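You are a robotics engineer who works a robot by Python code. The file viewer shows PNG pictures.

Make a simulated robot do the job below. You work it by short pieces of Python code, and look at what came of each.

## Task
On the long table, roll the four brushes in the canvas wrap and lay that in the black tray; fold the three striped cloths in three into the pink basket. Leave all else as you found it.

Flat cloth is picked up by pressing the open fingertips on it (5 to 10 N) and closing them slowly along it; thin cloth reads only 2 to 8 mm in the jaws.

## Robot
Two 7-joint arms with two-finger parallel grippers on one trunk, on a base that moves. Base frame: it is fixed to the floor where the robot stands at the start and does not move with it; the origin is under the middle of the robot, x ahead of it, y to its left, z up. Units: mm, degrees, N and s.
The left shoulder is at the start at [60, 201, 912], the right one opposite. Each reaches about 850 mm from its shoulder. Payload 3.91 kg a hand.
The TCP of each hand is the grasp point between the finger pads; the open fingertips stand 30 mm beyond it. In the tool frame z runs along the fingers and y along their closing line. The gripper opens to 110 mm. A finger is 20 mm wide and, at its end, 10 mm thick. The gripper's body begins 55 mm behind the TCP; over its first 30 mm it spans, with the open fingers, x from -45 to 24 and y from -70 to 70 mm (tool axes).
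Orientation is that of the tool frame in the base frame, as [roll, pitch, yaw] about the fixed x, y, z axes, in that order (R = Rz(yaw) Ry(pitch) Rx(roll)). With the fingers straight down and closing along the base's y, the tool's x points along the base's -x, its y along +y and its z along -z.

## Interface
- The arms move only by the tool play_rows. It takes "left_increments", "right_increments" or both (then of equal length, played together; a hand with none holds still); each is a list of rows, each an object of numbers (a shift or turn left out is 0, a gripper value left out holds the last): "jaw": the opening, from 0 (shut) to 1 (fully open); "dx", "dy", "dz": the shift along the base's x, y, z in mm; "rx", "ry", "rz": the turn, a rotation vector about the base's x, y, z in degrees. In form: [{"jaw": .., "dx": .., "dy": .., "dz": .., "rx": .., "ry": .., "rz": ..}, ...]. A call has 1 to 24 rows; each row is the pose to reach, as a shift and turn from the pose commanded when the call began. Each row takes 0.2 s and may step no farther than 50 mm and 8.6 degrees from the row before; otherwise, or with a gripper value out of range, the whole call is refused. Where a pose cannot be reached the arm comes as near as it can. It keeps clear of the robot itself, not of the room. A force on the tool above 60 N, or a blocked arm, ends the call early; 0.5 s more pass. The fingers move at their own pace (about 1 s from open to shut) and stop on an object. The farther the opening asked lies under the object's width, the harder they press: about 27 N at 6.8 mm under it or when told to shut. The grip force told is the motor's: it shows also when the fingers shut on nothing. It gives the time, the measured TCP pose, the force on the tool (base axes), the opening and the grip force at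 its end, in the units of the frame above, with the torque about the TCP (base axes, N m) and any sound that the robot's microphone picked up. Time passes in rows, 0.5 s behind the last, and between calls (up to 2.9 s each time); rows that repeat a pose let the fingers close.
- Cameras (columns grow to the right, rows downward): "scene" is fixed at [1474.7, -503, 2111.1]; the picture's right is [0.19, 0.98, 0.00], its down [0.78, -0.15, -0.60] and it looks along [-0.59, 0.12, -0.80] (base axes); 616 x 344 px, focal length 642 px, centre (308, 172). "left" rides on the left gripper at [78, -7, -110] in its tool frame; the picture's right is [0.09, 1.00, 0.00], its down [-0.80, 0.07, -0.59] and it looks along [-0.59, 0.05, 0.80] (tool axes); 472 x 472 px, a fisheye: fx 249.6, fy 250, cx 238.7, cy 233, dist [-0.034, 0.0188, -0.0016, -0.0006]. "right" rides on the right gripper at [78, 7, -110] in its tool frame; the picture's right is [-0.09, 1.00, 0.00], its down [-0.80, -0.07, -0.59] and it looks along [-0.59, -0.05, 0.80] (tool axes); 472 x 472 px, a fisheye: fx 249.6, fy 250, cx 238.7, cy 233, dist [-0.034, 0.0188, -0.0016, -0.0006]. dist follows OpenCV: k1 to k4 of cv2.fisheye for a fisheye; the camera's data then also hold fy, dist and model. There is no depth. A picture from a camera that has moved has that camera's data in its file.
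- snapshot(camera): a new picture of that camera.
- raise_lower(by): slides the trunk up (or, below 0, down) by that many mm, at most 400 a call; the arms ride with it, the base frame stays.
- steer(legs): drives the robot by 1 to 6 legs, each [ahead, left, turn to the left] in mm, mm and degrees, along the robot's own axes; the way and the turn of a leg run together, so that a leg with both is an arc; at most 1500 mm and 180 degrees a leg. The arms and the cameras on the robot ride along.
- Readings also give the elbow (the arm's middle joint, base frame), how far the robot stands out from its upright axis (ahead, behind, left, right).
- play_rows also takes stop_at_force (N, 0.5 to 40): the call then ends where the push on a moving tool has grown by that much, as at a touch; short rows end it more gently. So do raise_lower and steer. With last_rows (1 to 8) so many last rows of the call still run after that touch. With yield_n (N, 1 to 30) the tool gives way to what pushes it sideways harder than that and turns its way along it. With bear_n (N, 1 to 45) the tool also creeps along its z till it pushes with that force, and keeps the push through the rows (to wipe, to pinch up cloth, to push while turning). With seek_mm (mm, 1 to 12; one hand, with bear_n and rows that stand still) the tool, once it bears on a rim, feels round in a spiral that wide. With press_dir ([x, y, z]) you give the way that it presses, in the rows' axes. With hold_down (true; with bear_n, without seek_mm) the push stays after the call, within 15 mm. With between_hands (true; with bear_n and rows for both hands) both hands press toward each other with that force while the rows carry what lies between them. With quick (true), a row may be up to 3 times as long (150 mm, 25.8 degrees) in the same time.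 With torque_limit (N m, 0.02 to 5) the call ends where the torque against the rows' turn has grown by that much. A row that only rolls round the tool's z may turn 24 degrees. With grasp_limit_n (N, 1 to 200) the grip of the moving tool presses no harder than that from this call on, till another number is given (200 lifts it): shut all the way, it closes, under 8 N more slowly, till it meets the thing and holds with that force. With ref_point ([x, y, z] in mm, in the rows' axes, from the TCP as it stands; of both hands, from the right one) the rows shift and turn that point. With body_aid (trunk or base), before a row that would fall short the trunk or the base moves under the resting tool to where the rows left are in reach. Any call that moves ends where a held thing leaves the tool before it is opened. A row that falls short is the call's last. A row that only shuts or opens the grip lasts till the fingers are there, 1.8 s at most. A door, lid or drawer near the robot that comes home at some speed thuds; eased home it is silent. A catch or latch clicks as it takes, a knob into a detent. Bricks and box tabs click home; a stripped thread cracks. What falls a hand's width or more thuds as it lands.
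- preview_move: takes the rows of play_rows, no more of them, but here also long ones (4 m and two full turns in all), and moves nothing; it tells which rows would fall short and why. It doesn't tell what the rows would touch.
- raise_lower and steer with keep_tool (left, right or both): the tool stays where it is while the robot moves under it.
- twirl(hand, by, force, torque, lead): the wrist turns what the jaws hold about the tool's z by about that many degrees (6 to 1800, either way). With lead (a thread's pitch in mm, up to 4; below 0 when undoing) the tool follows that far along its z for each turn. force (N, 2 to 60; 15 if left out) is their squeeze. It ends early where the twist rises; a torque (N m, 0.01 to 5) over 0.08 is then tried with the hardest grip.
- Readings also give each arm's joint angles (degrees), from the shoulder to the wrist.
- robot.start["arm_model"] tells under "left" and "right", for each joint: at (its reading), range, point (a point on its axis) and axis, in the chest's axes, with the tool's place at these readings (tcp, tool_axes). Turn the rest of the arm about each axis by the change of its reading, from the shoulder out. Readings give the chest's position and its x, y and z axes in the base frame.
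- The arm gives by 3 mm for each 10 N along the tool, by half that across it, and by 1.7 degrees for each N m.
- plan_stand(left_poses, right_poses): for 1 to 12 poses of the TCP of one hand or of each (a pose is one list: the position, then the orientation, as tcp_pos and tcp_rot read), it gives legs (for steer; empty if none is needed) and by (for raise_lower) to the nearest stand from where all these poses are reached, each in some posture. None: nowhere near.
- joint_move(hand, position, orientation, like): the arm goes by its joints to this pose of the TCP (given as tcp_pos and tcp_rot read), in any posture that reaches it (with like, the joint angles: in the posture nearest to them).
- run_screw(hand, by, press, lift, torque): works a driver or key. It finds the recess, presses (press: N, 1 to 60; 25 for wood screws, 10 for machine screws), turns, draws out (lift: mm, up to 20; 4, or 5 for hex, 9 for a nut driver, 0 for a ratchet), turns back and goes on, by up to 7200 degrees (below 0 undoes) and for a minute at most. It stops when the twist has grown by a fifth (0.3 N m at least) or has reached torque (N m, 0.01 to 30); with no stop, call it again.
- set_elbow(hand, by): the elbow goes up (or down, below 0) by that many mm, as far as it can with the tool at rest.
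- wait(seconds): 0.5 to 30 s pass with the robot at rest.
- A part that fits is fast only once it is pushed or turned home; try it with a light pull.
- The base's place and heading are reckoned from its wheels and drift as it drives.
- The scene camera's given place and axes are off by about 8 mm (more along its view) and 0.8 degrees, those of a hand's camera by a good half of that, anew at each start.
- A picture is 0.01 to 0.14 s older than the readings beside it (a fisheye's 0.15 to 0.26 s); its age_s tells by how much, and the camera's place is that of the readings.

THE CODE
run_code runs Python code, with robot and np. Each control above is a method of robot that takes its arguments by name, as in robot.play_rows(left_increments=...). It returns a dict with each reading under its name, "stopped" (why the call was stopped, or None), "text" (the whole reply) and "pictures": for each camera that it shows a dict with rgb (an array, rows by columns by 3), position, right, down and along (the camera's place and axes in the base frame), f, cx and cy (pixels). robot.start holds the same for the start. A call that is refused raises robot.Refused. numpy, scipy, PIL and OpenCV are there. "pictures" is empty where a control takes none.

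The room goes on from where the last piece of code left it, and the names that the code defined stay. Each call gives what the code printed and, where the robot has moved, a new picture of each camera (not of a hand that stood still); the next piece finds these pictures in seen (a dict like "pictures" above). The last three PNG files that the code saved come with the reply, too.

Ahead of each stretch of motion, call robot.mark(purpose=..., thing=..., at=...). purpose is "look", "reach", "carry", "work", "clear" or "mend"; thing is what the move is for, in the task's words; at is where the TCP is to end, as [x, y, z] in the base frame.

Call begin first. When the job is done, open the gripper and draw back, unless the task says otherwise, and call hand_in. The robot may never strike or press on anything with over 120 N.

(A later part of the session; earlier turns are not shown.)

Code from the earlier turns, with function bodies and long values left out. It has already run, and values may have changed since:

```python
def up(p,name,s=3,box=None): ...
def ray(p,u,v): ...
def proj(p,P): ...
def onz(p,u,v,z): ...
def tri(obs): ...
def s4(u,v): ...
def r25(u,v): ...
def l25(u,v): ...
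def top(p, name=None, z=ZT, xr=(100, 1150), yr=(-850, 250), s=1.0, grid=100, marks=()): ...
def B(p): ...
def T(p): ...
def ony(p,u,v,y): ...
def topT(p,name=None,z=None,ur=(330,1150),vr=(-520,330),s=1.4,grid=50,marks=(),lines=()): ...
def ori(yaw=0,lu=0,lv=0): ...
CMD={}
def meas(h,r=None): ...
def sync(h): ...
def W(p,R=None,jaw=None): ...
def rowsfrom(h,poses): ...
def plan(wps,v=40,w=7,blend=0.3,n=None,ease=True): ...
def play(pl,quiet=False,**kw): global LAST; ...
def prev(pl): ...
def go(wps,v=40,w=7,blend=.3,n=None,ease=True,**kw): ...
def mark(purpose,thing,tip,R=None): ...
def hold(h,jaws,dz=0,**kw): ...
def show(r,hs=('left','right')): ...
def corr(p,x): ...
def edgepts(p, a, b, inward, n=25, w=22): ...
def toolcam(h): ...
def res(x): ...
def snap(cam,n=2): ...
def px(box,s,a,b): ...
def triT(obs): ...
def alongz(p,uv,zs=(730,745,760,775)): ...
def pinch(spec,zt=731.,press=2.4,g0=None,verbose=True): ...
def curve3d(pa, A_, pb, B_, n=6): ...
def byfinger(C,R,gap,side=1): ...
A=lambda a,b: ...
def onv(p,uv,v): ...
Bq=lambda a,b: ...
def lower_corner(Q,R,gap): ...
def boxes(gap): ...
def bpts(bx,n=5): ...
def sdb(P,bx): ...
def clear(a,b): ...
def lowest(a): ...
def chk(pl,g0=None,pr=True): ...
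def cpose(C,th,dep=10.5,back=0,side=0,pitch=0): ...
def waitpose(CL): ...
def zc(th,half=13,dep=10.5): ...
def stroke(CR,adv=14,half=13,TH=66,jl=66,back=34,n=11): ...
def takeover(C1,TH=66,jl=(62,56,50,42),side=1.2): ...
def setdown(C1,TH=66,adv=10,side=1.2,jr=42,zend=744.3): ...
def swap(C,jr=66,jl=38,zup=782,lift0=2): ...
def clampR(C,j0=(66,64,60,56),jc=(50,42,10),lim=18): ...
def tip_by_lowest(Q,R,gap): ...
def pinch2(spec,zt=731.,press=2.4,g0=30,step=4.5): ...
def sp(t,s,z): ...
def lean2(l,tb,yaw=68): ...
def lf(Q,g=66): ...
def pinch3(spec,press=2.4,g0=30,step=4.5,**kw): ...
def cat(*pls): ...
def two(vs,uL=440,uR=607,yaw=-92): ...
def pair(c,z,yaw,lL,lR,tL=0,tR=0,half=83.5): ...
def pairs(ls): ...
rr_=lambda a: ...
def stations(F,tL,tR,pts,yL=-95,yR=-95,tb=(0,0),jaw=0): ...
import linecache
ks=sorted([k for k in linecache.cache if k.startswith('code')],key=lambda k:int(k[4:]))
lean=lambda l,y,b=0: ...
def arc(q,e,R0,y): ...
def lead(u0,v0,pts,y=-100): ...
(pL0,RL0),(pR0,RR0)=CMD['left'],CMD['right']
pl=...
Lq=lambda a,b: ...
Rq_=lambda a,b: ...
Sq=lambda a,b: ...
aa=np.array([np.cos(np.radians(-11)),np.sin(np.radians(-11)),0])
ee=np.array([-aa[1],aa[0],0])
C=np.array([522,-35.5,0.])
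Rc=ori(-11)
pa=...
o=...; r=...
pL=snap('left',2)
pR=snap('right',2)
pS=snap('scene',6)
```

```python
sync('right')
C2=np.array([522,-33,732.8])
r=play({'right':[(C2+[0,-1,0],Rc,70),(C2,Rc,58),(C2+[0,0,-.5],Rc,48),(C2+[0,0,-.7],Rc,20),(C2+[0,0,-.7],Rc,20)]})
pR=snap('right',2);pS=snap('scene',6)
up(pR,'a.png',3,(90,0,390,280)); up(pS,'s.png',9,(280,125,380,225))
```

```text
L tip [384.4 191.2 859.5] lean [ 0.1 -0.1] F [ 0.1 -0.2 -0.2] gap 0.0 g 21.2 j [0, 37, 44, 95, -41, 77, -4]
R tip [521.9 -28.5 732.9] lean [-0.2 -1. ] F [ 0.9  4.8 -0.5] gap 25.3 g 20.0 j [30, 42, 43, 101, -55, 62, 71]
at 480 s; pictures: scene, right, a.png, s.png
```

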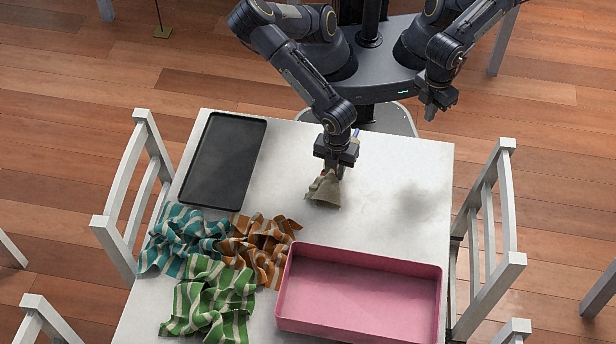

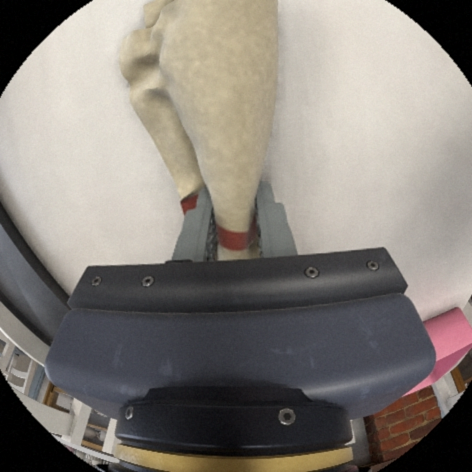

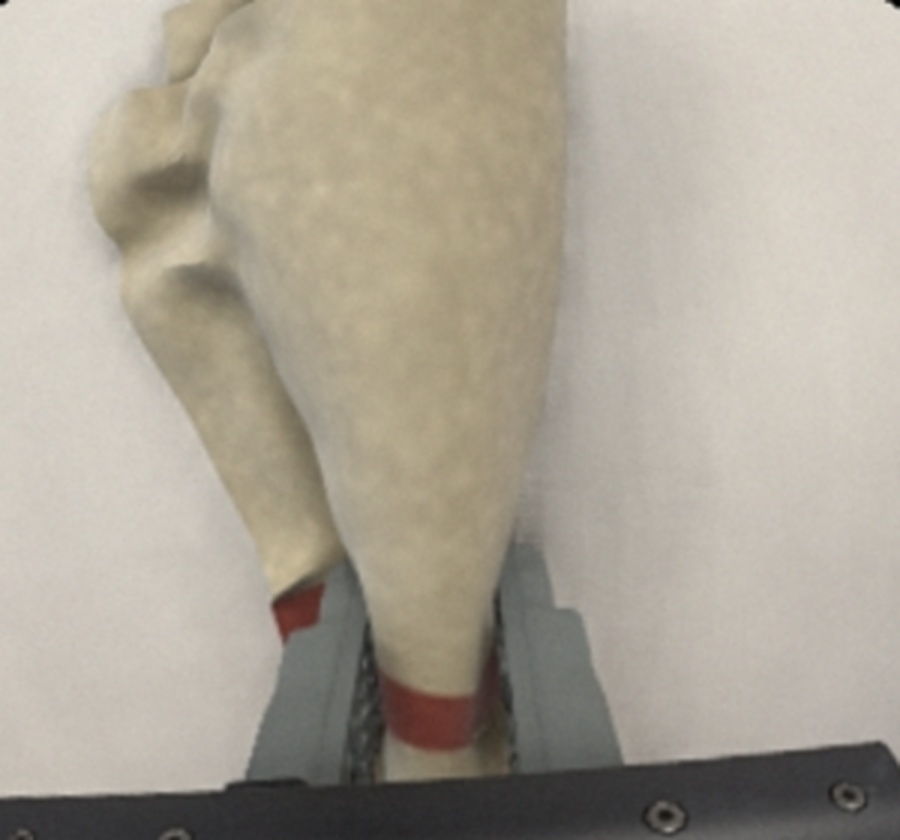

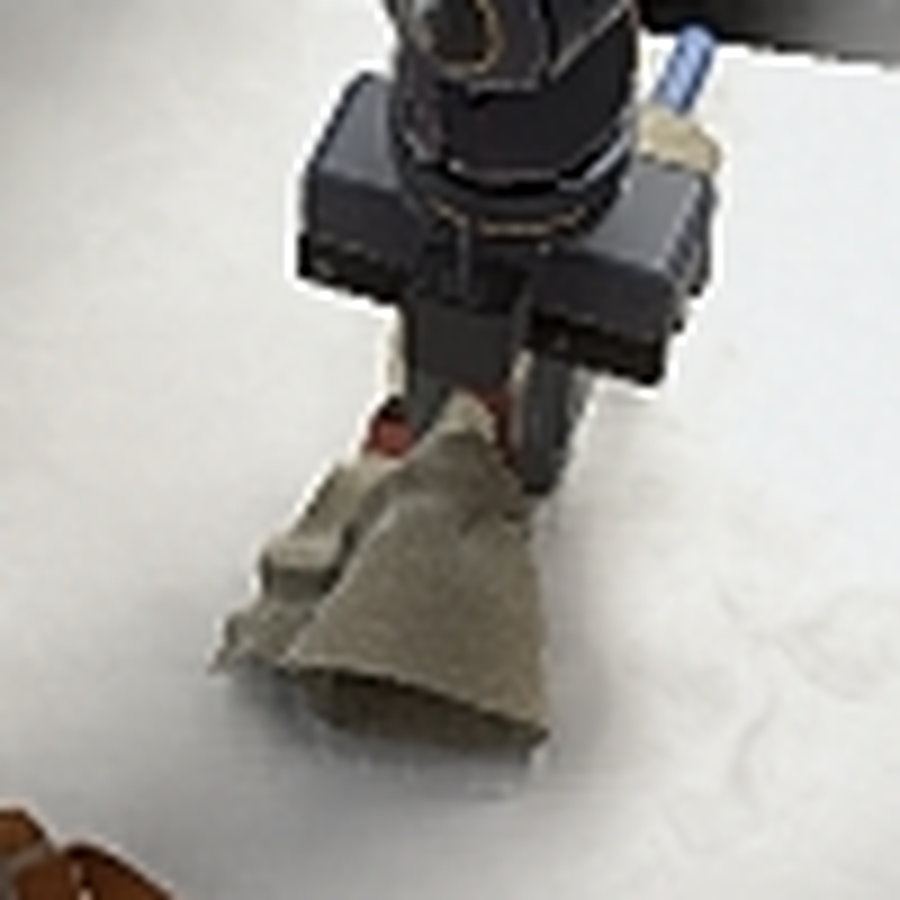

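```python
pL=snap('left',3); pS=snap('scene',8)
up(pL,'c.png',6,(50,190,200,300)); up(pS,'s.png',14,(325,115,385,165))
print(alongz(pS,px((280,125),9,700,32),(737,750,765)),alongz(pS,px((280,125),9,680,112),(737,750,765)))
print(alongz(pS,px((280,125),9,545,738),(731,745,760)),alongz(pS,px((280,125),9,290,660),(731,745,760)))
r=robot.wait(seconds=0.5) if False else None
up(seen['left'] if 'left' in seen else pL,'a.png',2)
```

```text
[[347.0, 6.0, 737.0], [359.0, 7.0, 750.0], [372.0, 7.0, 765.0]] [[381.0, 5.0, 737.0], [392.0, 5.0, 750.0], [405.0, 6.0, 765.0]]
[[619.0, -1.0, 731.0], [628.0, -0.0, 745.0], [639.0, 0.0, 760.0]] [[606.0, -78.0, 731.0], [616.0, -77.0, 745.0], [626.0, -75.0, 760.0]]
at 480 s; pictures: c.png, s.png, a.png
```

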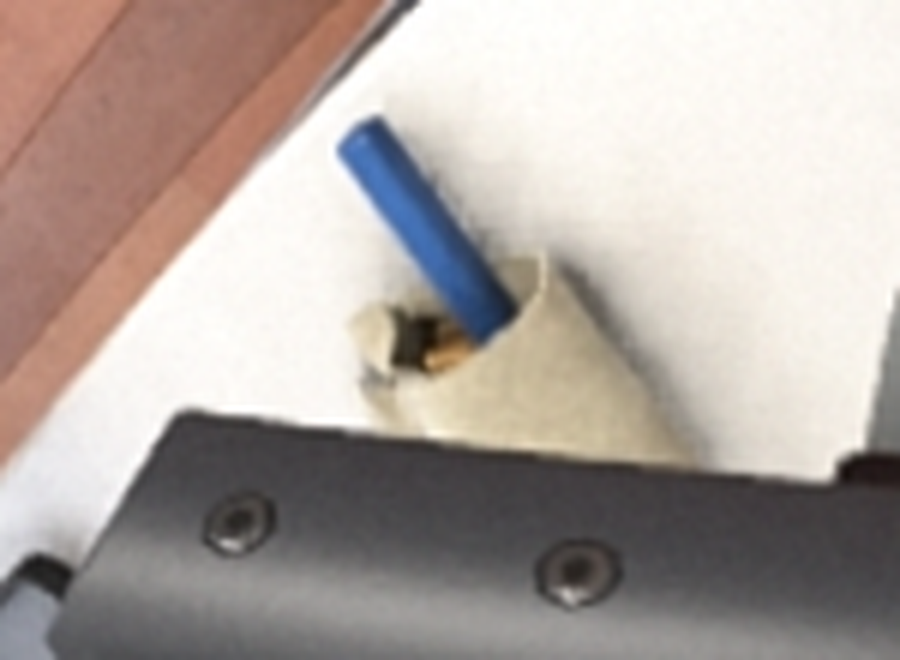

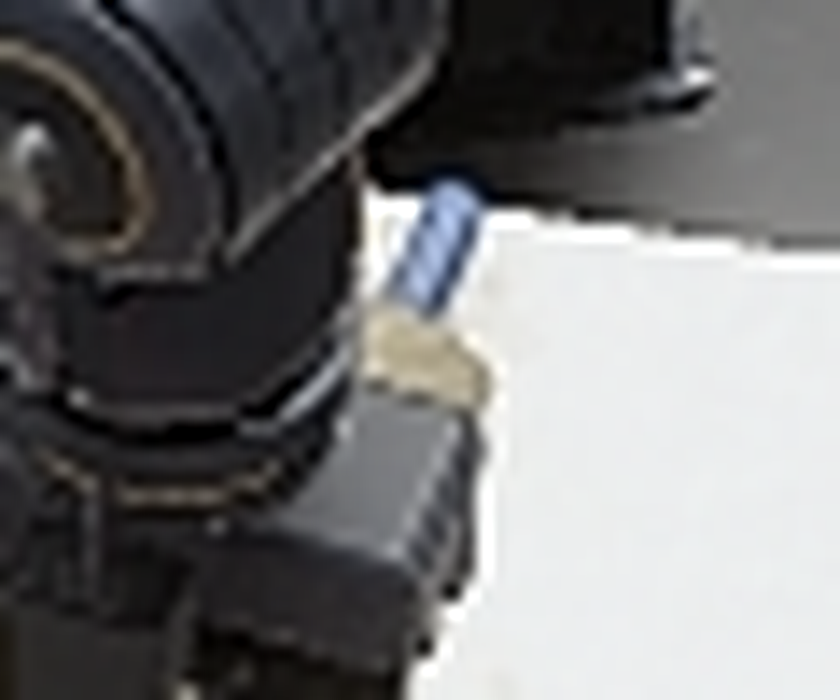

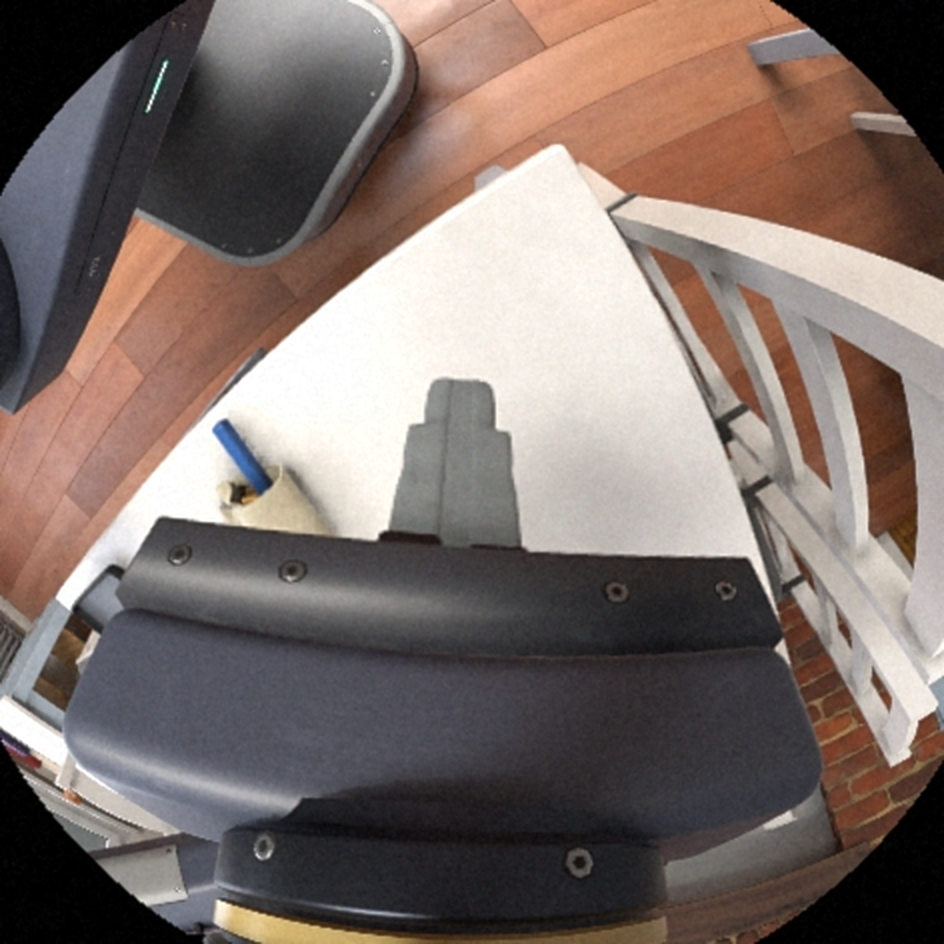

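```python
Lq=lambda a,b:(pL,px((50,190),6,a,b)); Sq=lambda a,b:(pS,px((325,115),14,a,b))
print('end',triT([Lq(362,138),Sq(458,190)]),'mouthL',triT([Lq(545,258),Sq(490,385)]))
for q in [(362,138),(490,330),(445,355),(425,370)]: print(q,alongz(pL,Lq(*q)[1],(737,745,755)))
sync('left'); sync('right')
best=[]
for yaw in (-70,-40,-11):
    for lu in (0,-15,-25):
        for lv in (25,40):
            R=ori(yaw,lu,lv); p=np.array([394,0,742.])
            print(yaw,lu,lv,round(clear((p,R,0),(CMD['right'][0],CMD['right'][1],40))),round(lowest((p,R,0))),end=' | ')
    print()
```

```text
end (array([355. ,   7.6, 743.5]), [2.0, 2.0]) mouthL (array([404.7,  21. , 743.9]), [1.9, 1.9])
(362, 138) [[357.0, 4.0, 737.0], [356.0, 11.0, 745.0], [354.0, 20.0, 755.0]]
(490, 330) [[414.0, -12.0, 737.0], [411.0, -5.0, 745.0], [408.0, 5.0, 755.0]]
(445, 355) [[412.0, -30.0, 737.0], [409.0, -22.0, 745.0], [406.0, -11.0, 755.0]]
(425, 370) [[412.0, -39.0, 737.0], [409.0, -31.0, 745.0], [406.0, -20.0, 755.0]]
-70 0 25 -1 737 | -70 0 40 26 734 | -70 -15 25 19 736 | -70 -15 40 34 735 | -70 -25 25 30 734 | -70 -25 40 47 733 | 
-40 0 25 4 736 | -40 0 40 22 733 | -40 -15 25 24 736 | -40 -15 40 41 733 | -40 -25 25 37 736 | -40 -25 40 51 733 | 
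-11 0 25 -3 737 | -11 0 40 20 734 | -11 -15 25 23 735 | -11 -15 40 33 733 | -11 -25 25 40 734 | -11 -25 40 48 732 |
at 480 s; pictures: none, as the robot has not moved
```

```python
CMD['right']=(C2+[0,0,-.7],Rc); sync('left')
RLa=ori(-13,-11,30); ax=np.array([np.cos(np.radians(-12)),np.sin(np.radians(-12)),0]); E=np.array([355,7.5,740.3])
mark('mend','brush',E+40*ax,RLa)
pRc=C2+[0,3.5,0]
pa=plan({'left':[W([345,90,810],ori(-25,-6,18),0),W(E-24*ax+[0,14,24],RLa,0),W(E-20*ax,RLa,0)],'right':[W(pRc,Rc,37),W(pRc,Rc,37),W(pRc,Rc,37)]},v=30,w=7,blend=.2)
pa['right']=[(p,R,37) for p,R,j in pa['right']]
o=chk(pa,pr=False); print(o.min(0)); r=prev(pa)
if 'every row' in r['text'] and o[:,0].min()>4: r=play(pa)
pL=snap('left',2);pR=snap('right',2);pS=snap('scene',6)
up(pL,'c.png',3,(90,60,390,300)); up(pR,'a.png',3,(90,0,390,280)); up(pS,'s.png',8,(280,105,400,225))
```

```text
[ 77.22769653 732.97550181 732.18522404]
preview 10 rows: every row is in reach
L tip [335.8  10.9 739.5] lean [-12.  30.] F [-2.   0.3  1.4] gap 0.0 g 21.2 j [-11, 45, 30, 121, -43, 16, 39]
R tip [522.2 -29.9 732.8] lean [-0.1 -0.4] F [-0.1 -0.7 -0.2] gap 36.8 g 0.1 j [29, 42, 42, 100, -55, 62, 71]
at 482 s; pictures: scene, right, left, c.png, a.png, s.png
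```

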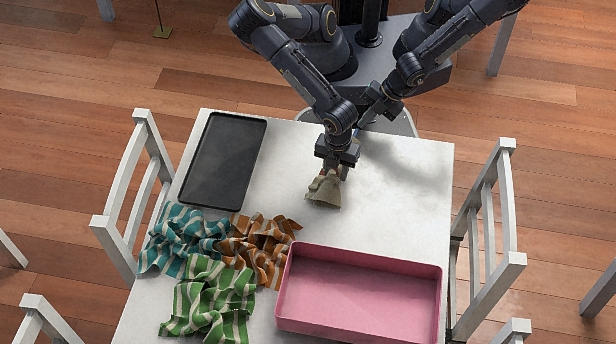

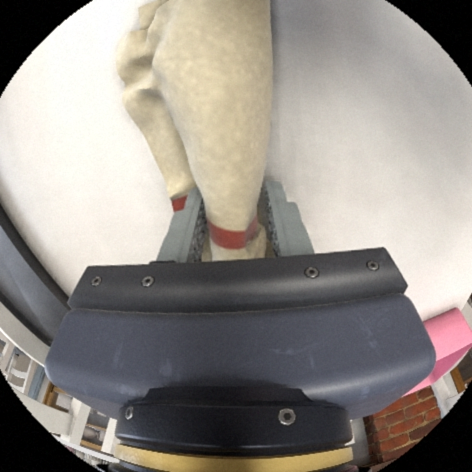

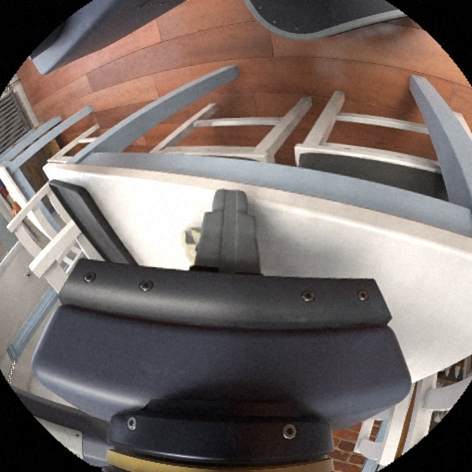

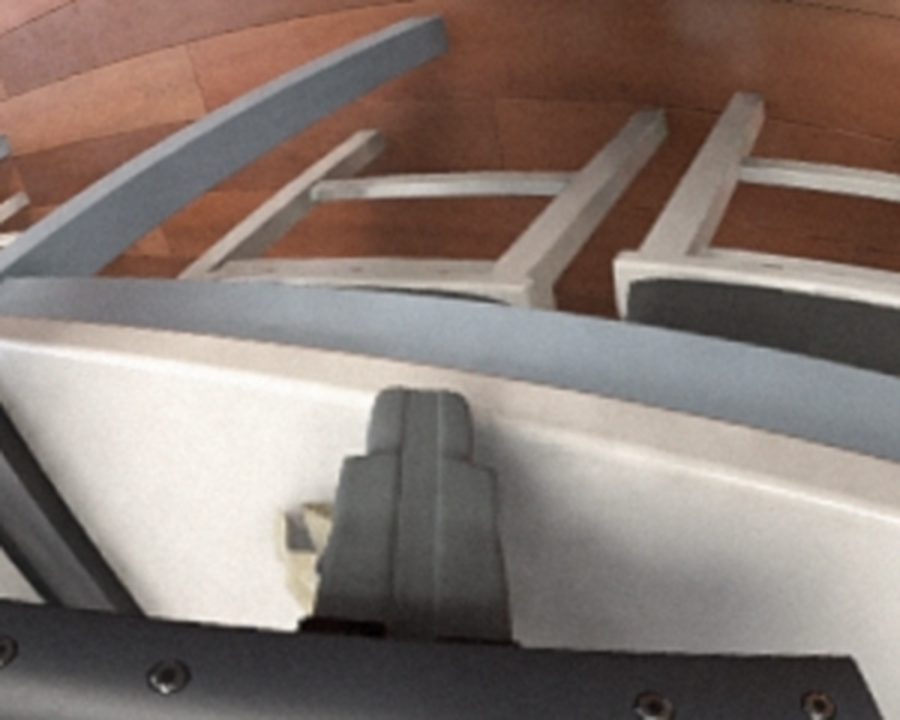

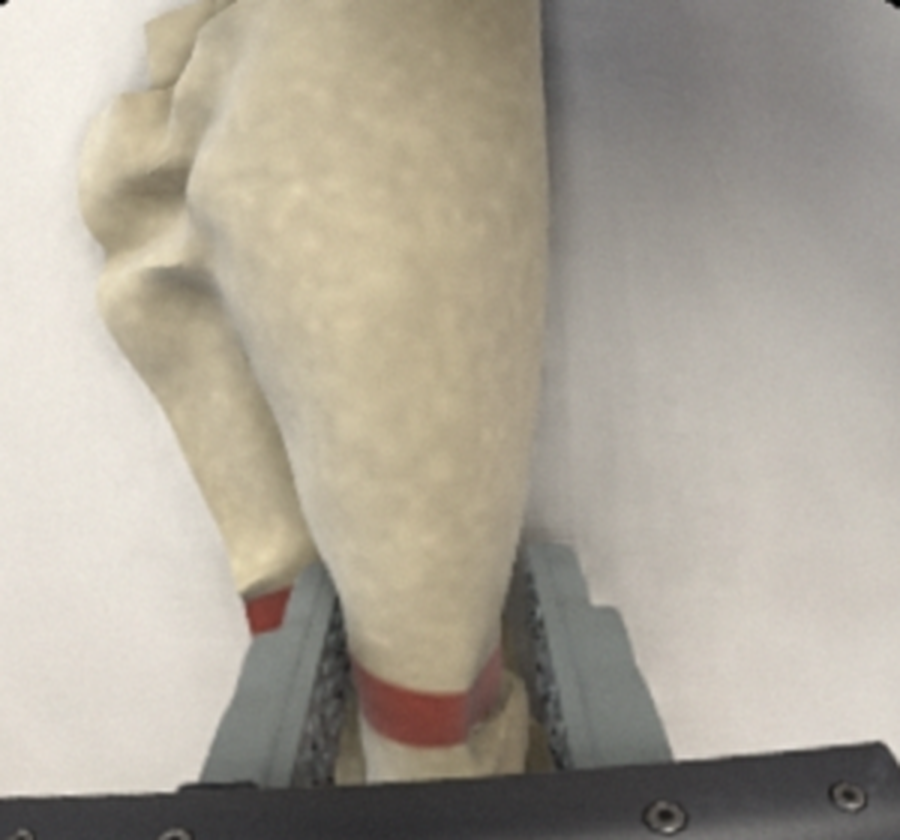

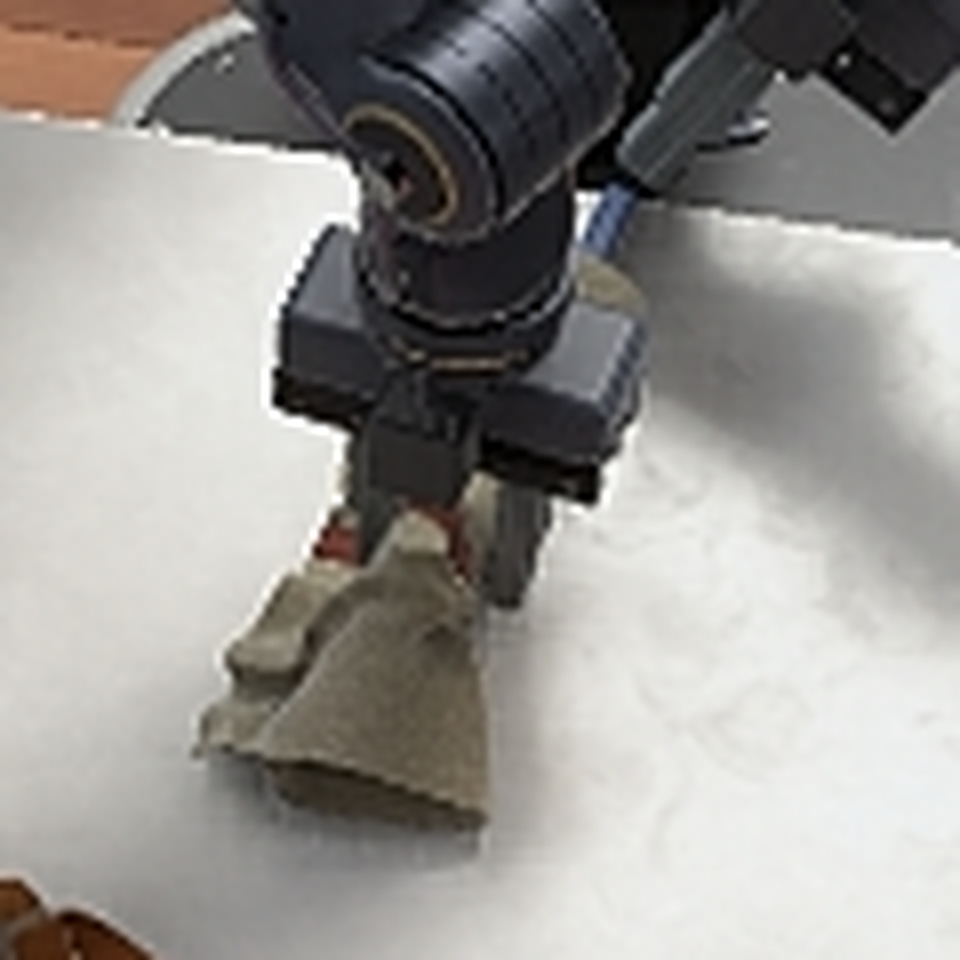

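```python
Sq=lambda a,b:(pS,px((280,105),8,a,b))
e1=T(onz(pS,*Sq(621,192)[1],743)); e2=T(onz(pS,*Sq(598,256)[1],745)); print(e1.round(1),e2.round(1))
sync('left')
E=np.array([e1[0],e1[1],740.]); 
pl=plan({'left':[W(E-13*ax+[0,-1,0],RLa,0),W(E+42*ax+[0,-1,1.5],RLa,0)]},v=6,blend=.2)
o=chk(pl,pr=False); print(o.min(0),pl['left'][-1][0]); r=prev(pl)
if 'every row' in r['text'] and o[:,0].min()>4: r=play(pl,stop_at_force=6)
pL=snap('left',2);pR=snap('right',2);pS=snap('scene',6)
up(pL,'c.png',3,(90,60,390,300)); up(pR,'a.png',3,(90,0,390,280)); up(pS,'s.png',8,(280,105,400,225))
```

```text
[354.2   6.3 743. ] [386.9   2.5 745. ]
[ 17.51671407 732.43555955 732.8       ] [395.27634142  -3.44900084 741.5       ]
preview 12 rows: every row is in reach
L tip [395.1  -3.5 742.1] lean [-11.9  30.5] F [-4.5  1.4  2.1] gap 0.0 g 21.0 j [-9, 53, 34, 108, -43, 24, 35]
R tip [522.1 -30.1 733.3] lean [-0.1 -0.3] F [ 1.  -1.1  1.4] gap 37.1 g 0.3 j [29, 42, 42, 100, -55, 62, 71]
at 486 s; pictures: scene, left, c.png, a.png, s.png
```

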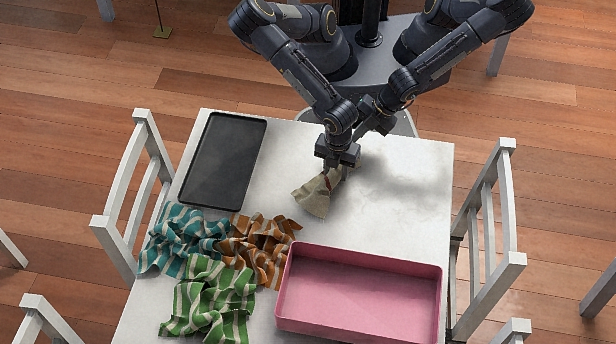

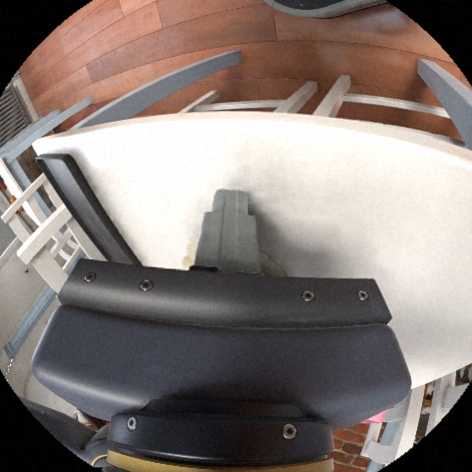

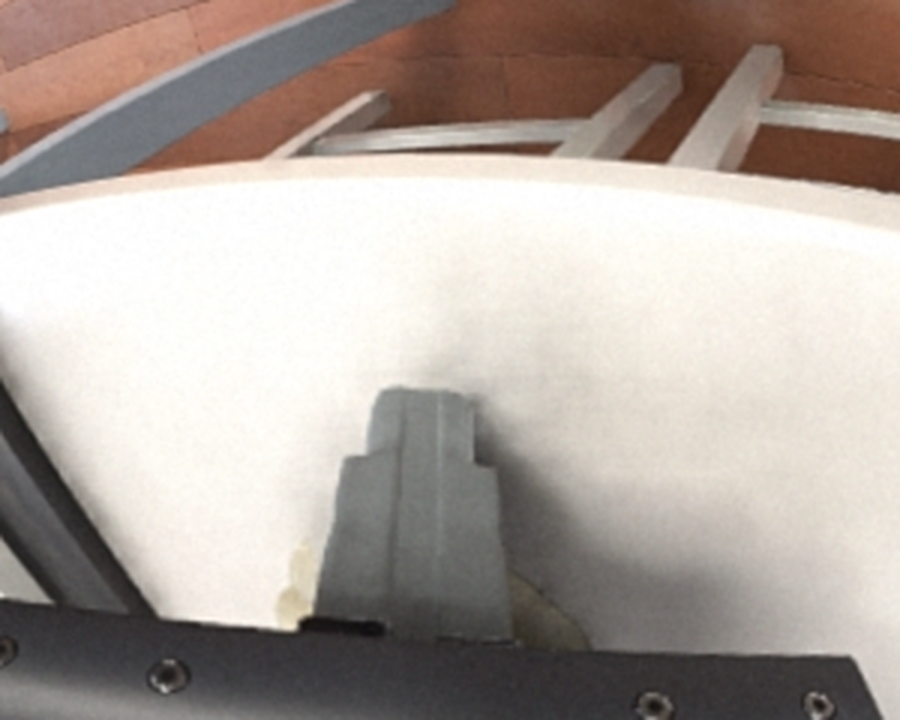

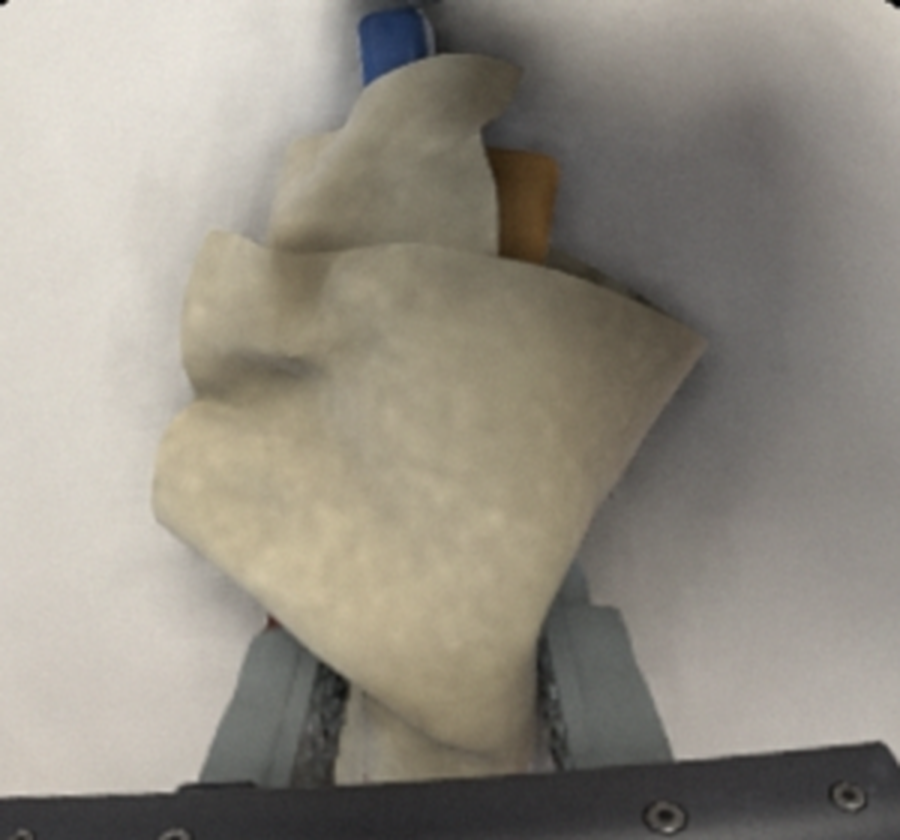

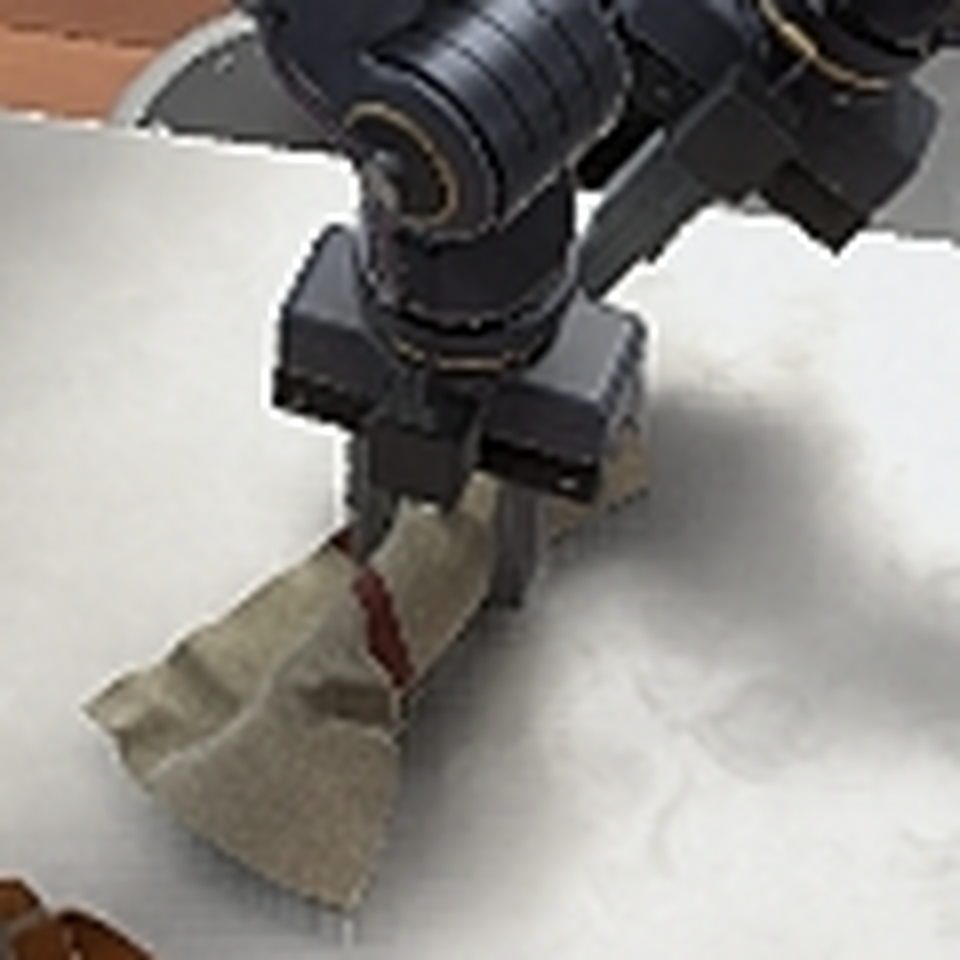

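```python
sync('left'); sync('right')
(pL0,RL0),(pR0,RR0)=CMD['left'],CMD['right']
mark('mend','canvas wrap',[560,-50,830],RR0)
pl=plan({'left':[W(pL0-14*ax+[0,4,2],RL0,0),W([370,40,780],ori(-30,-8,22),0),W([385,90,820],ori(-60,-4,10),0)],
         'right':[W(pR0+[0,-2,2],RR0,52),W(pR0+[0,-2,50],RR0,56),W([570,-50,835],RR0,56)]},v=22,w=7,blend=.2)
pl['right']=[(p,R,56) for p,R,j in pl['right']]
o=chk(pl,pr=False); print(o.min(0)); r=prev(pl)
if 'every row' in r['text'] and o[:,0].min()>4: r=play(pl)
pL=snap('left',3);pR=snap('right',3);pS=snap('scene',8)
up(pR,'a.png',3,(90,20,390,280)); up(pS,'s.png',8,(270,115,390,235)); up(pL,'c.png',2)
```

```text
[ 27.70723109 736.64979628 735.19525766]
preview 10 rows: every row is in reach
L tip [384.8  89.9 820.4] lean [-4.2 10.2] F [-0.7 -0.2  0.2] gap 0.0 g 21.5 j [-2, 45, 49, 101, -45, 62, -10]
R tip [570.9 -50.  834.7] lean [ 0.  -0.3] F [-0.1 -0.7 -0.2] gap 56.0 g 0.0 j [30, 37, 47, 85, -47, 78, 58]
at 488 s; pictures: scene, right, left, a.png, s.png, c.png
```

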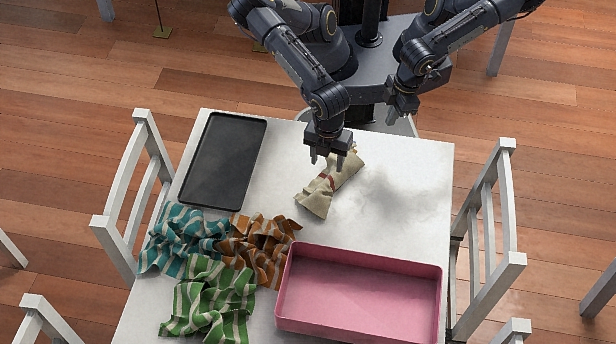

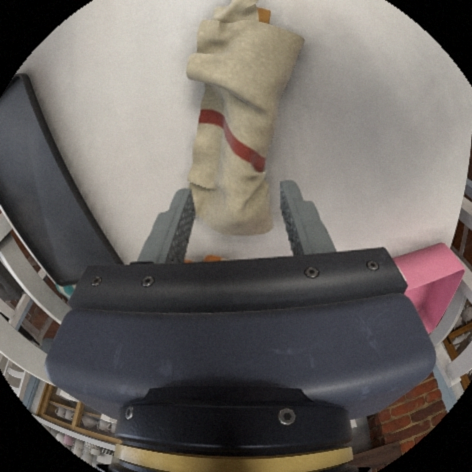

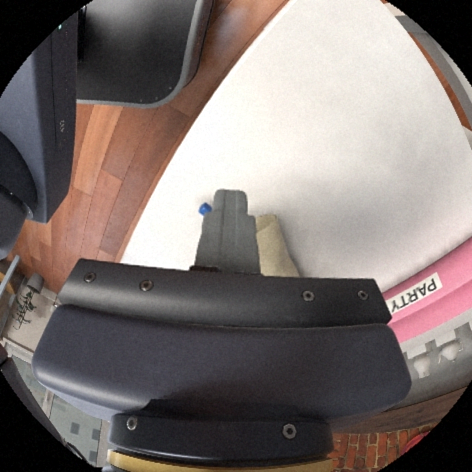

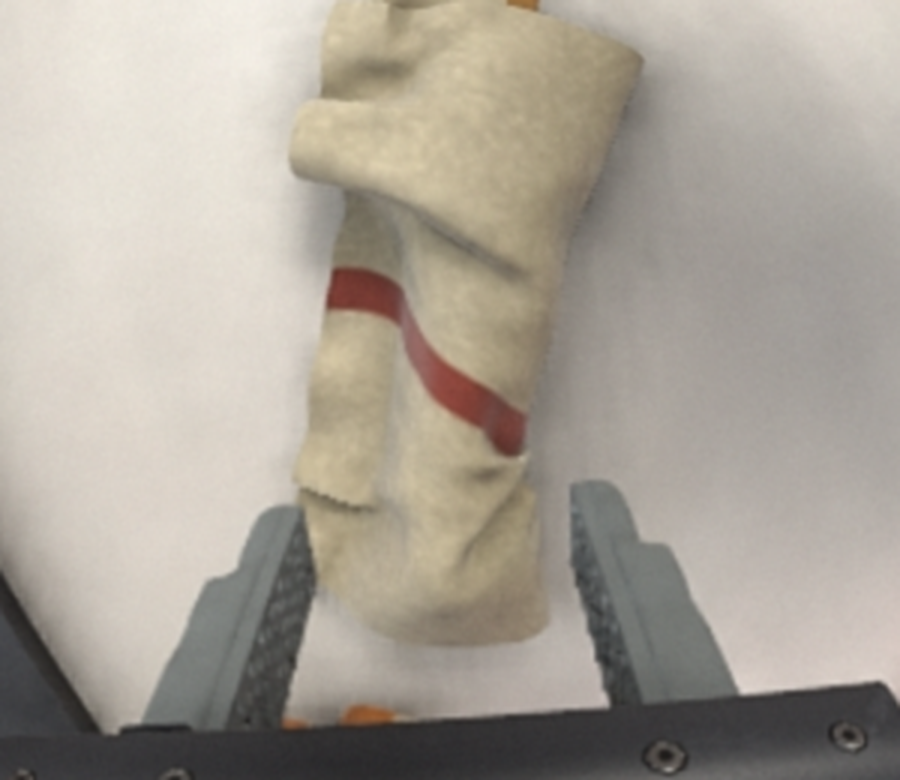

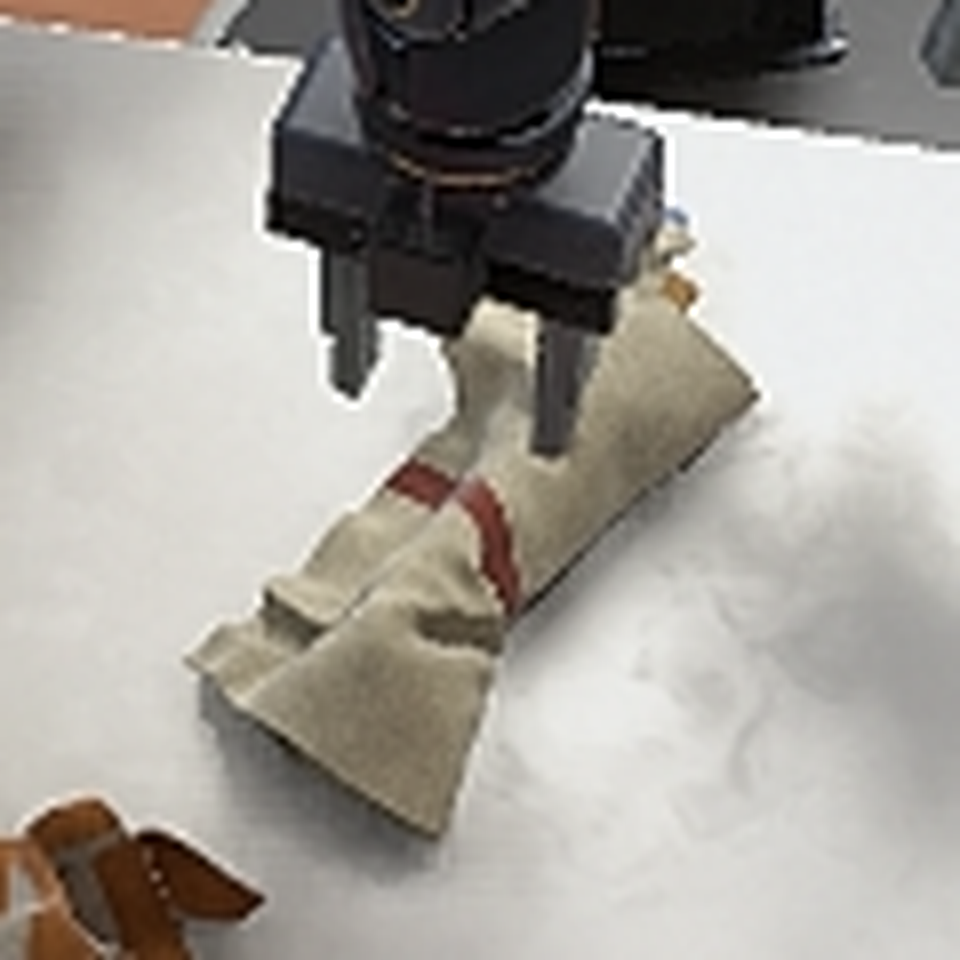

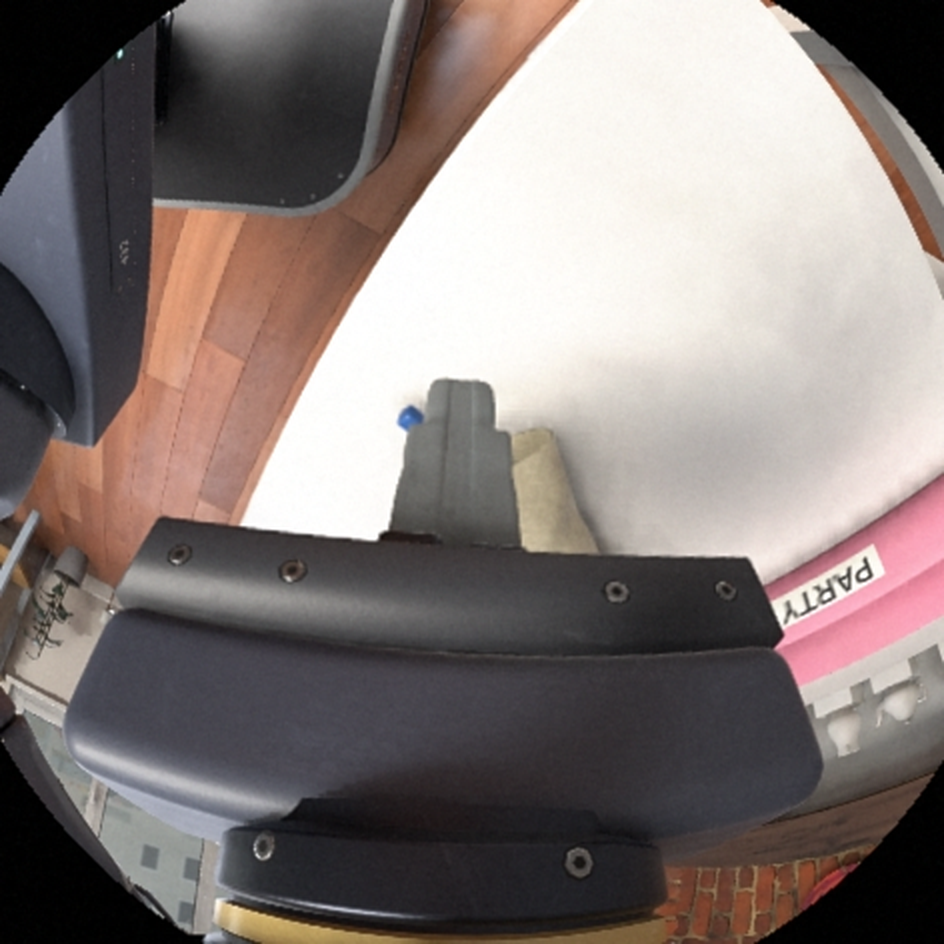

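```python
topT(pR,'a.png',z=745,ur=(370,700),vr=(-150,90),s=3,grid=25)
topT(pS,'b.png',z=745,ur=(370,700),vr=(-150,90),s=3,grid=25)
up(pR,'c.png',5,(160,0,330,120))
Rq_=lambda a,b:(pR,px((90,20),3,a,b)); Sq=lambda a,b:(pS,px((270,115),8,a,b))
for n,o in dict(nearleft=[Rq_(643,55),Sq(758,397)],stripeL=[Rq_(520,435),Sq(515,600)],stripeR=[Rq_(330,288),Sq(397,475)],kink=[Rq_(403,305),Sq(460,490)],farleft=[Rq_(548,622),Sq(440,838)],fartab=[Rq_(315,585),Sq(186,660)]).items(): print(n,triT(o))
```

```text
nearleft (array([474.6,  42.3, 739.2]), [0.4, 0.4])
stripeL (array([586.1, -25.9, 755.9]), [2.2, 2.2])
stripeR (array([526.3, -73.3, 733.6]), [0.9, 0.9])
kink (array([537.3, -50.8, 745.4]), [1.3, 1.3])
farleft (array([671. , -34.4, 739.7]), [0.8, 0.8])
fartab (array([ 625.4, -120. ,  746.6]), [5.5, 5.5])
at 488 s; pictures: a.png, b.png, c.png
```

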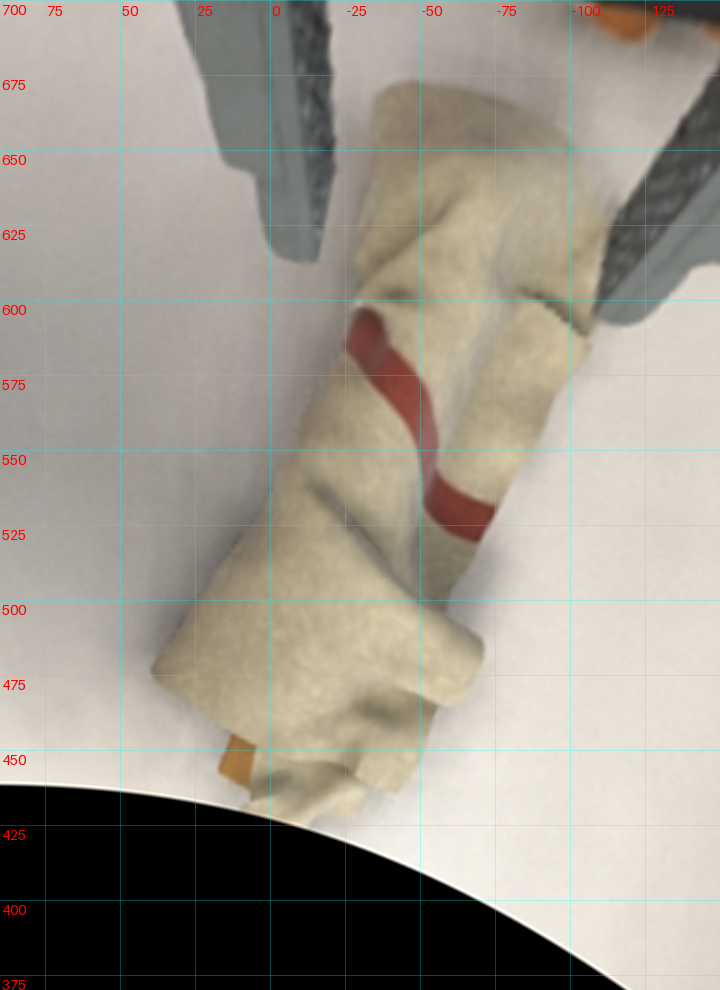

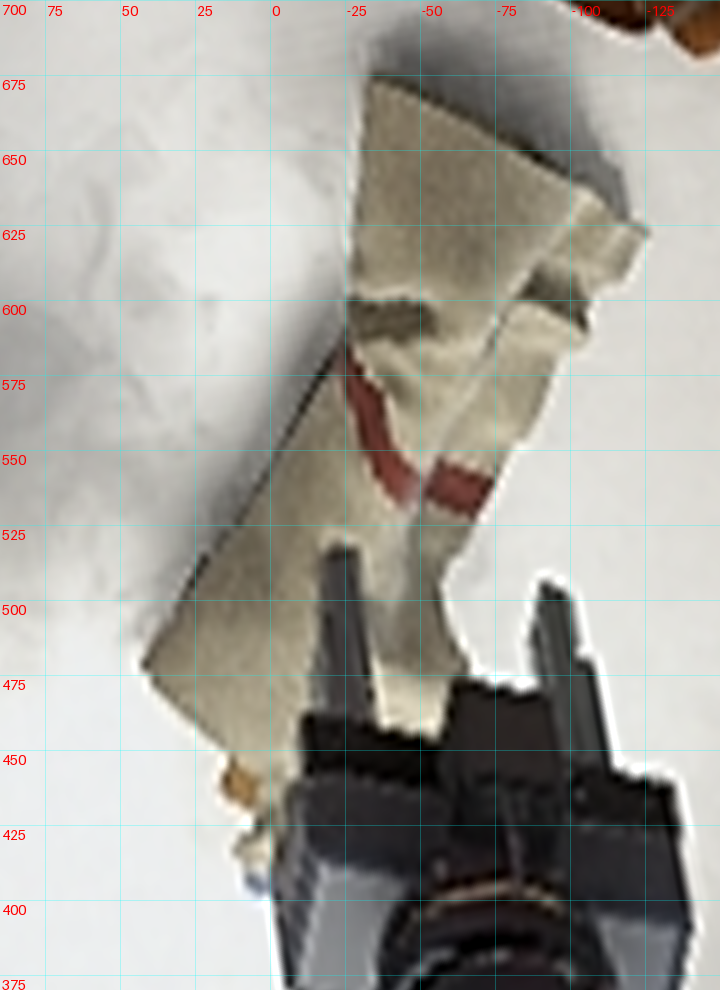

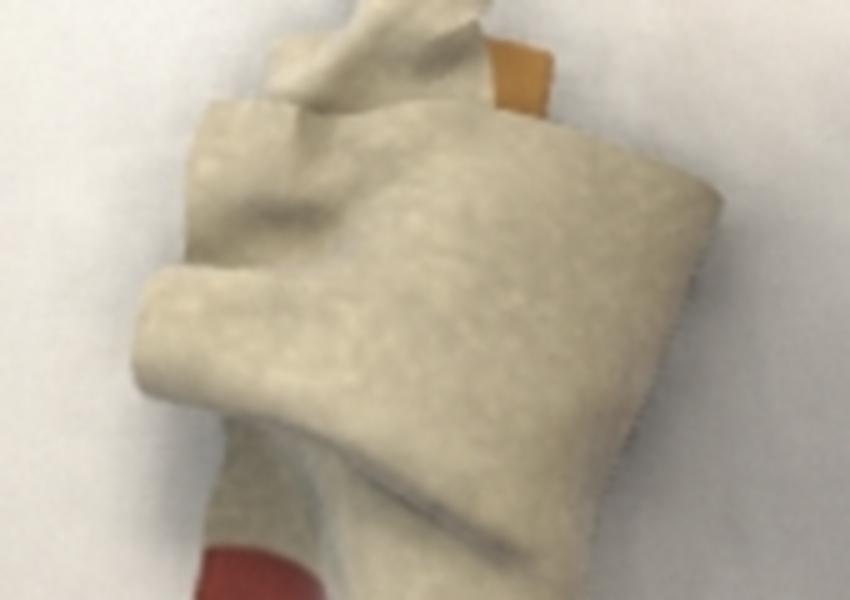

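```python
sync('left'); sync('right')
RLa=ori(-116)
pp=pinch3({'left':(529,-68.5,731.,RLa,0)},g0=30)
mark('mend','canvas wrap',[529,-68,731],RLa)
pa=plan({'left':[W([430,50,825],ori(-80,-2,5),10),W([505,-40,805],ori(-110),28),W([528,-69,770],RLa,30)],
         'right':[W([565,-130,850],ori(-20),30),W([560,-215,850],ori(-40,0,-10),10),W([560,-235,835],ori(-55,0,-18),0)]},v=34,w=8,blend=.3)
o=chk(pa,pr=False); print(o.min(0)); r=prev(pa)
if 'every row' in r['text'] and o[:,0].min()>8:
    r=play(pa)
pL=snap('left',2); pR=snap('right',2)
topT(pL,'a.png',z=734,ur=(400,700),vr=(-130,90),s=3,grid=25,marks=[(529,-68.5)]); up(pL,'c.png',3,(110,50,420,280))
```

```text
[ 61.5925799  770.         830.69623231]
preview 11 rows: every row is in reach
L tip [528.6 -69.5 769.3] lean [ 0.1 -0.2] F [-0.2 -0.2  0. ] gap 28.2 g 0.0 j [-36, 84, 45, 36, -57, 88, -72]
R tip [ 559.9 -234.6  834.8] lean [  0.1 -17.8] F [ 0.1 -0.4 -0.4] gap 0.0 g 20.7 j [66, 25, 47, 86, -20, 70, 58]
at 491 s; pictures: scene, right, left, a.png, c.png
```

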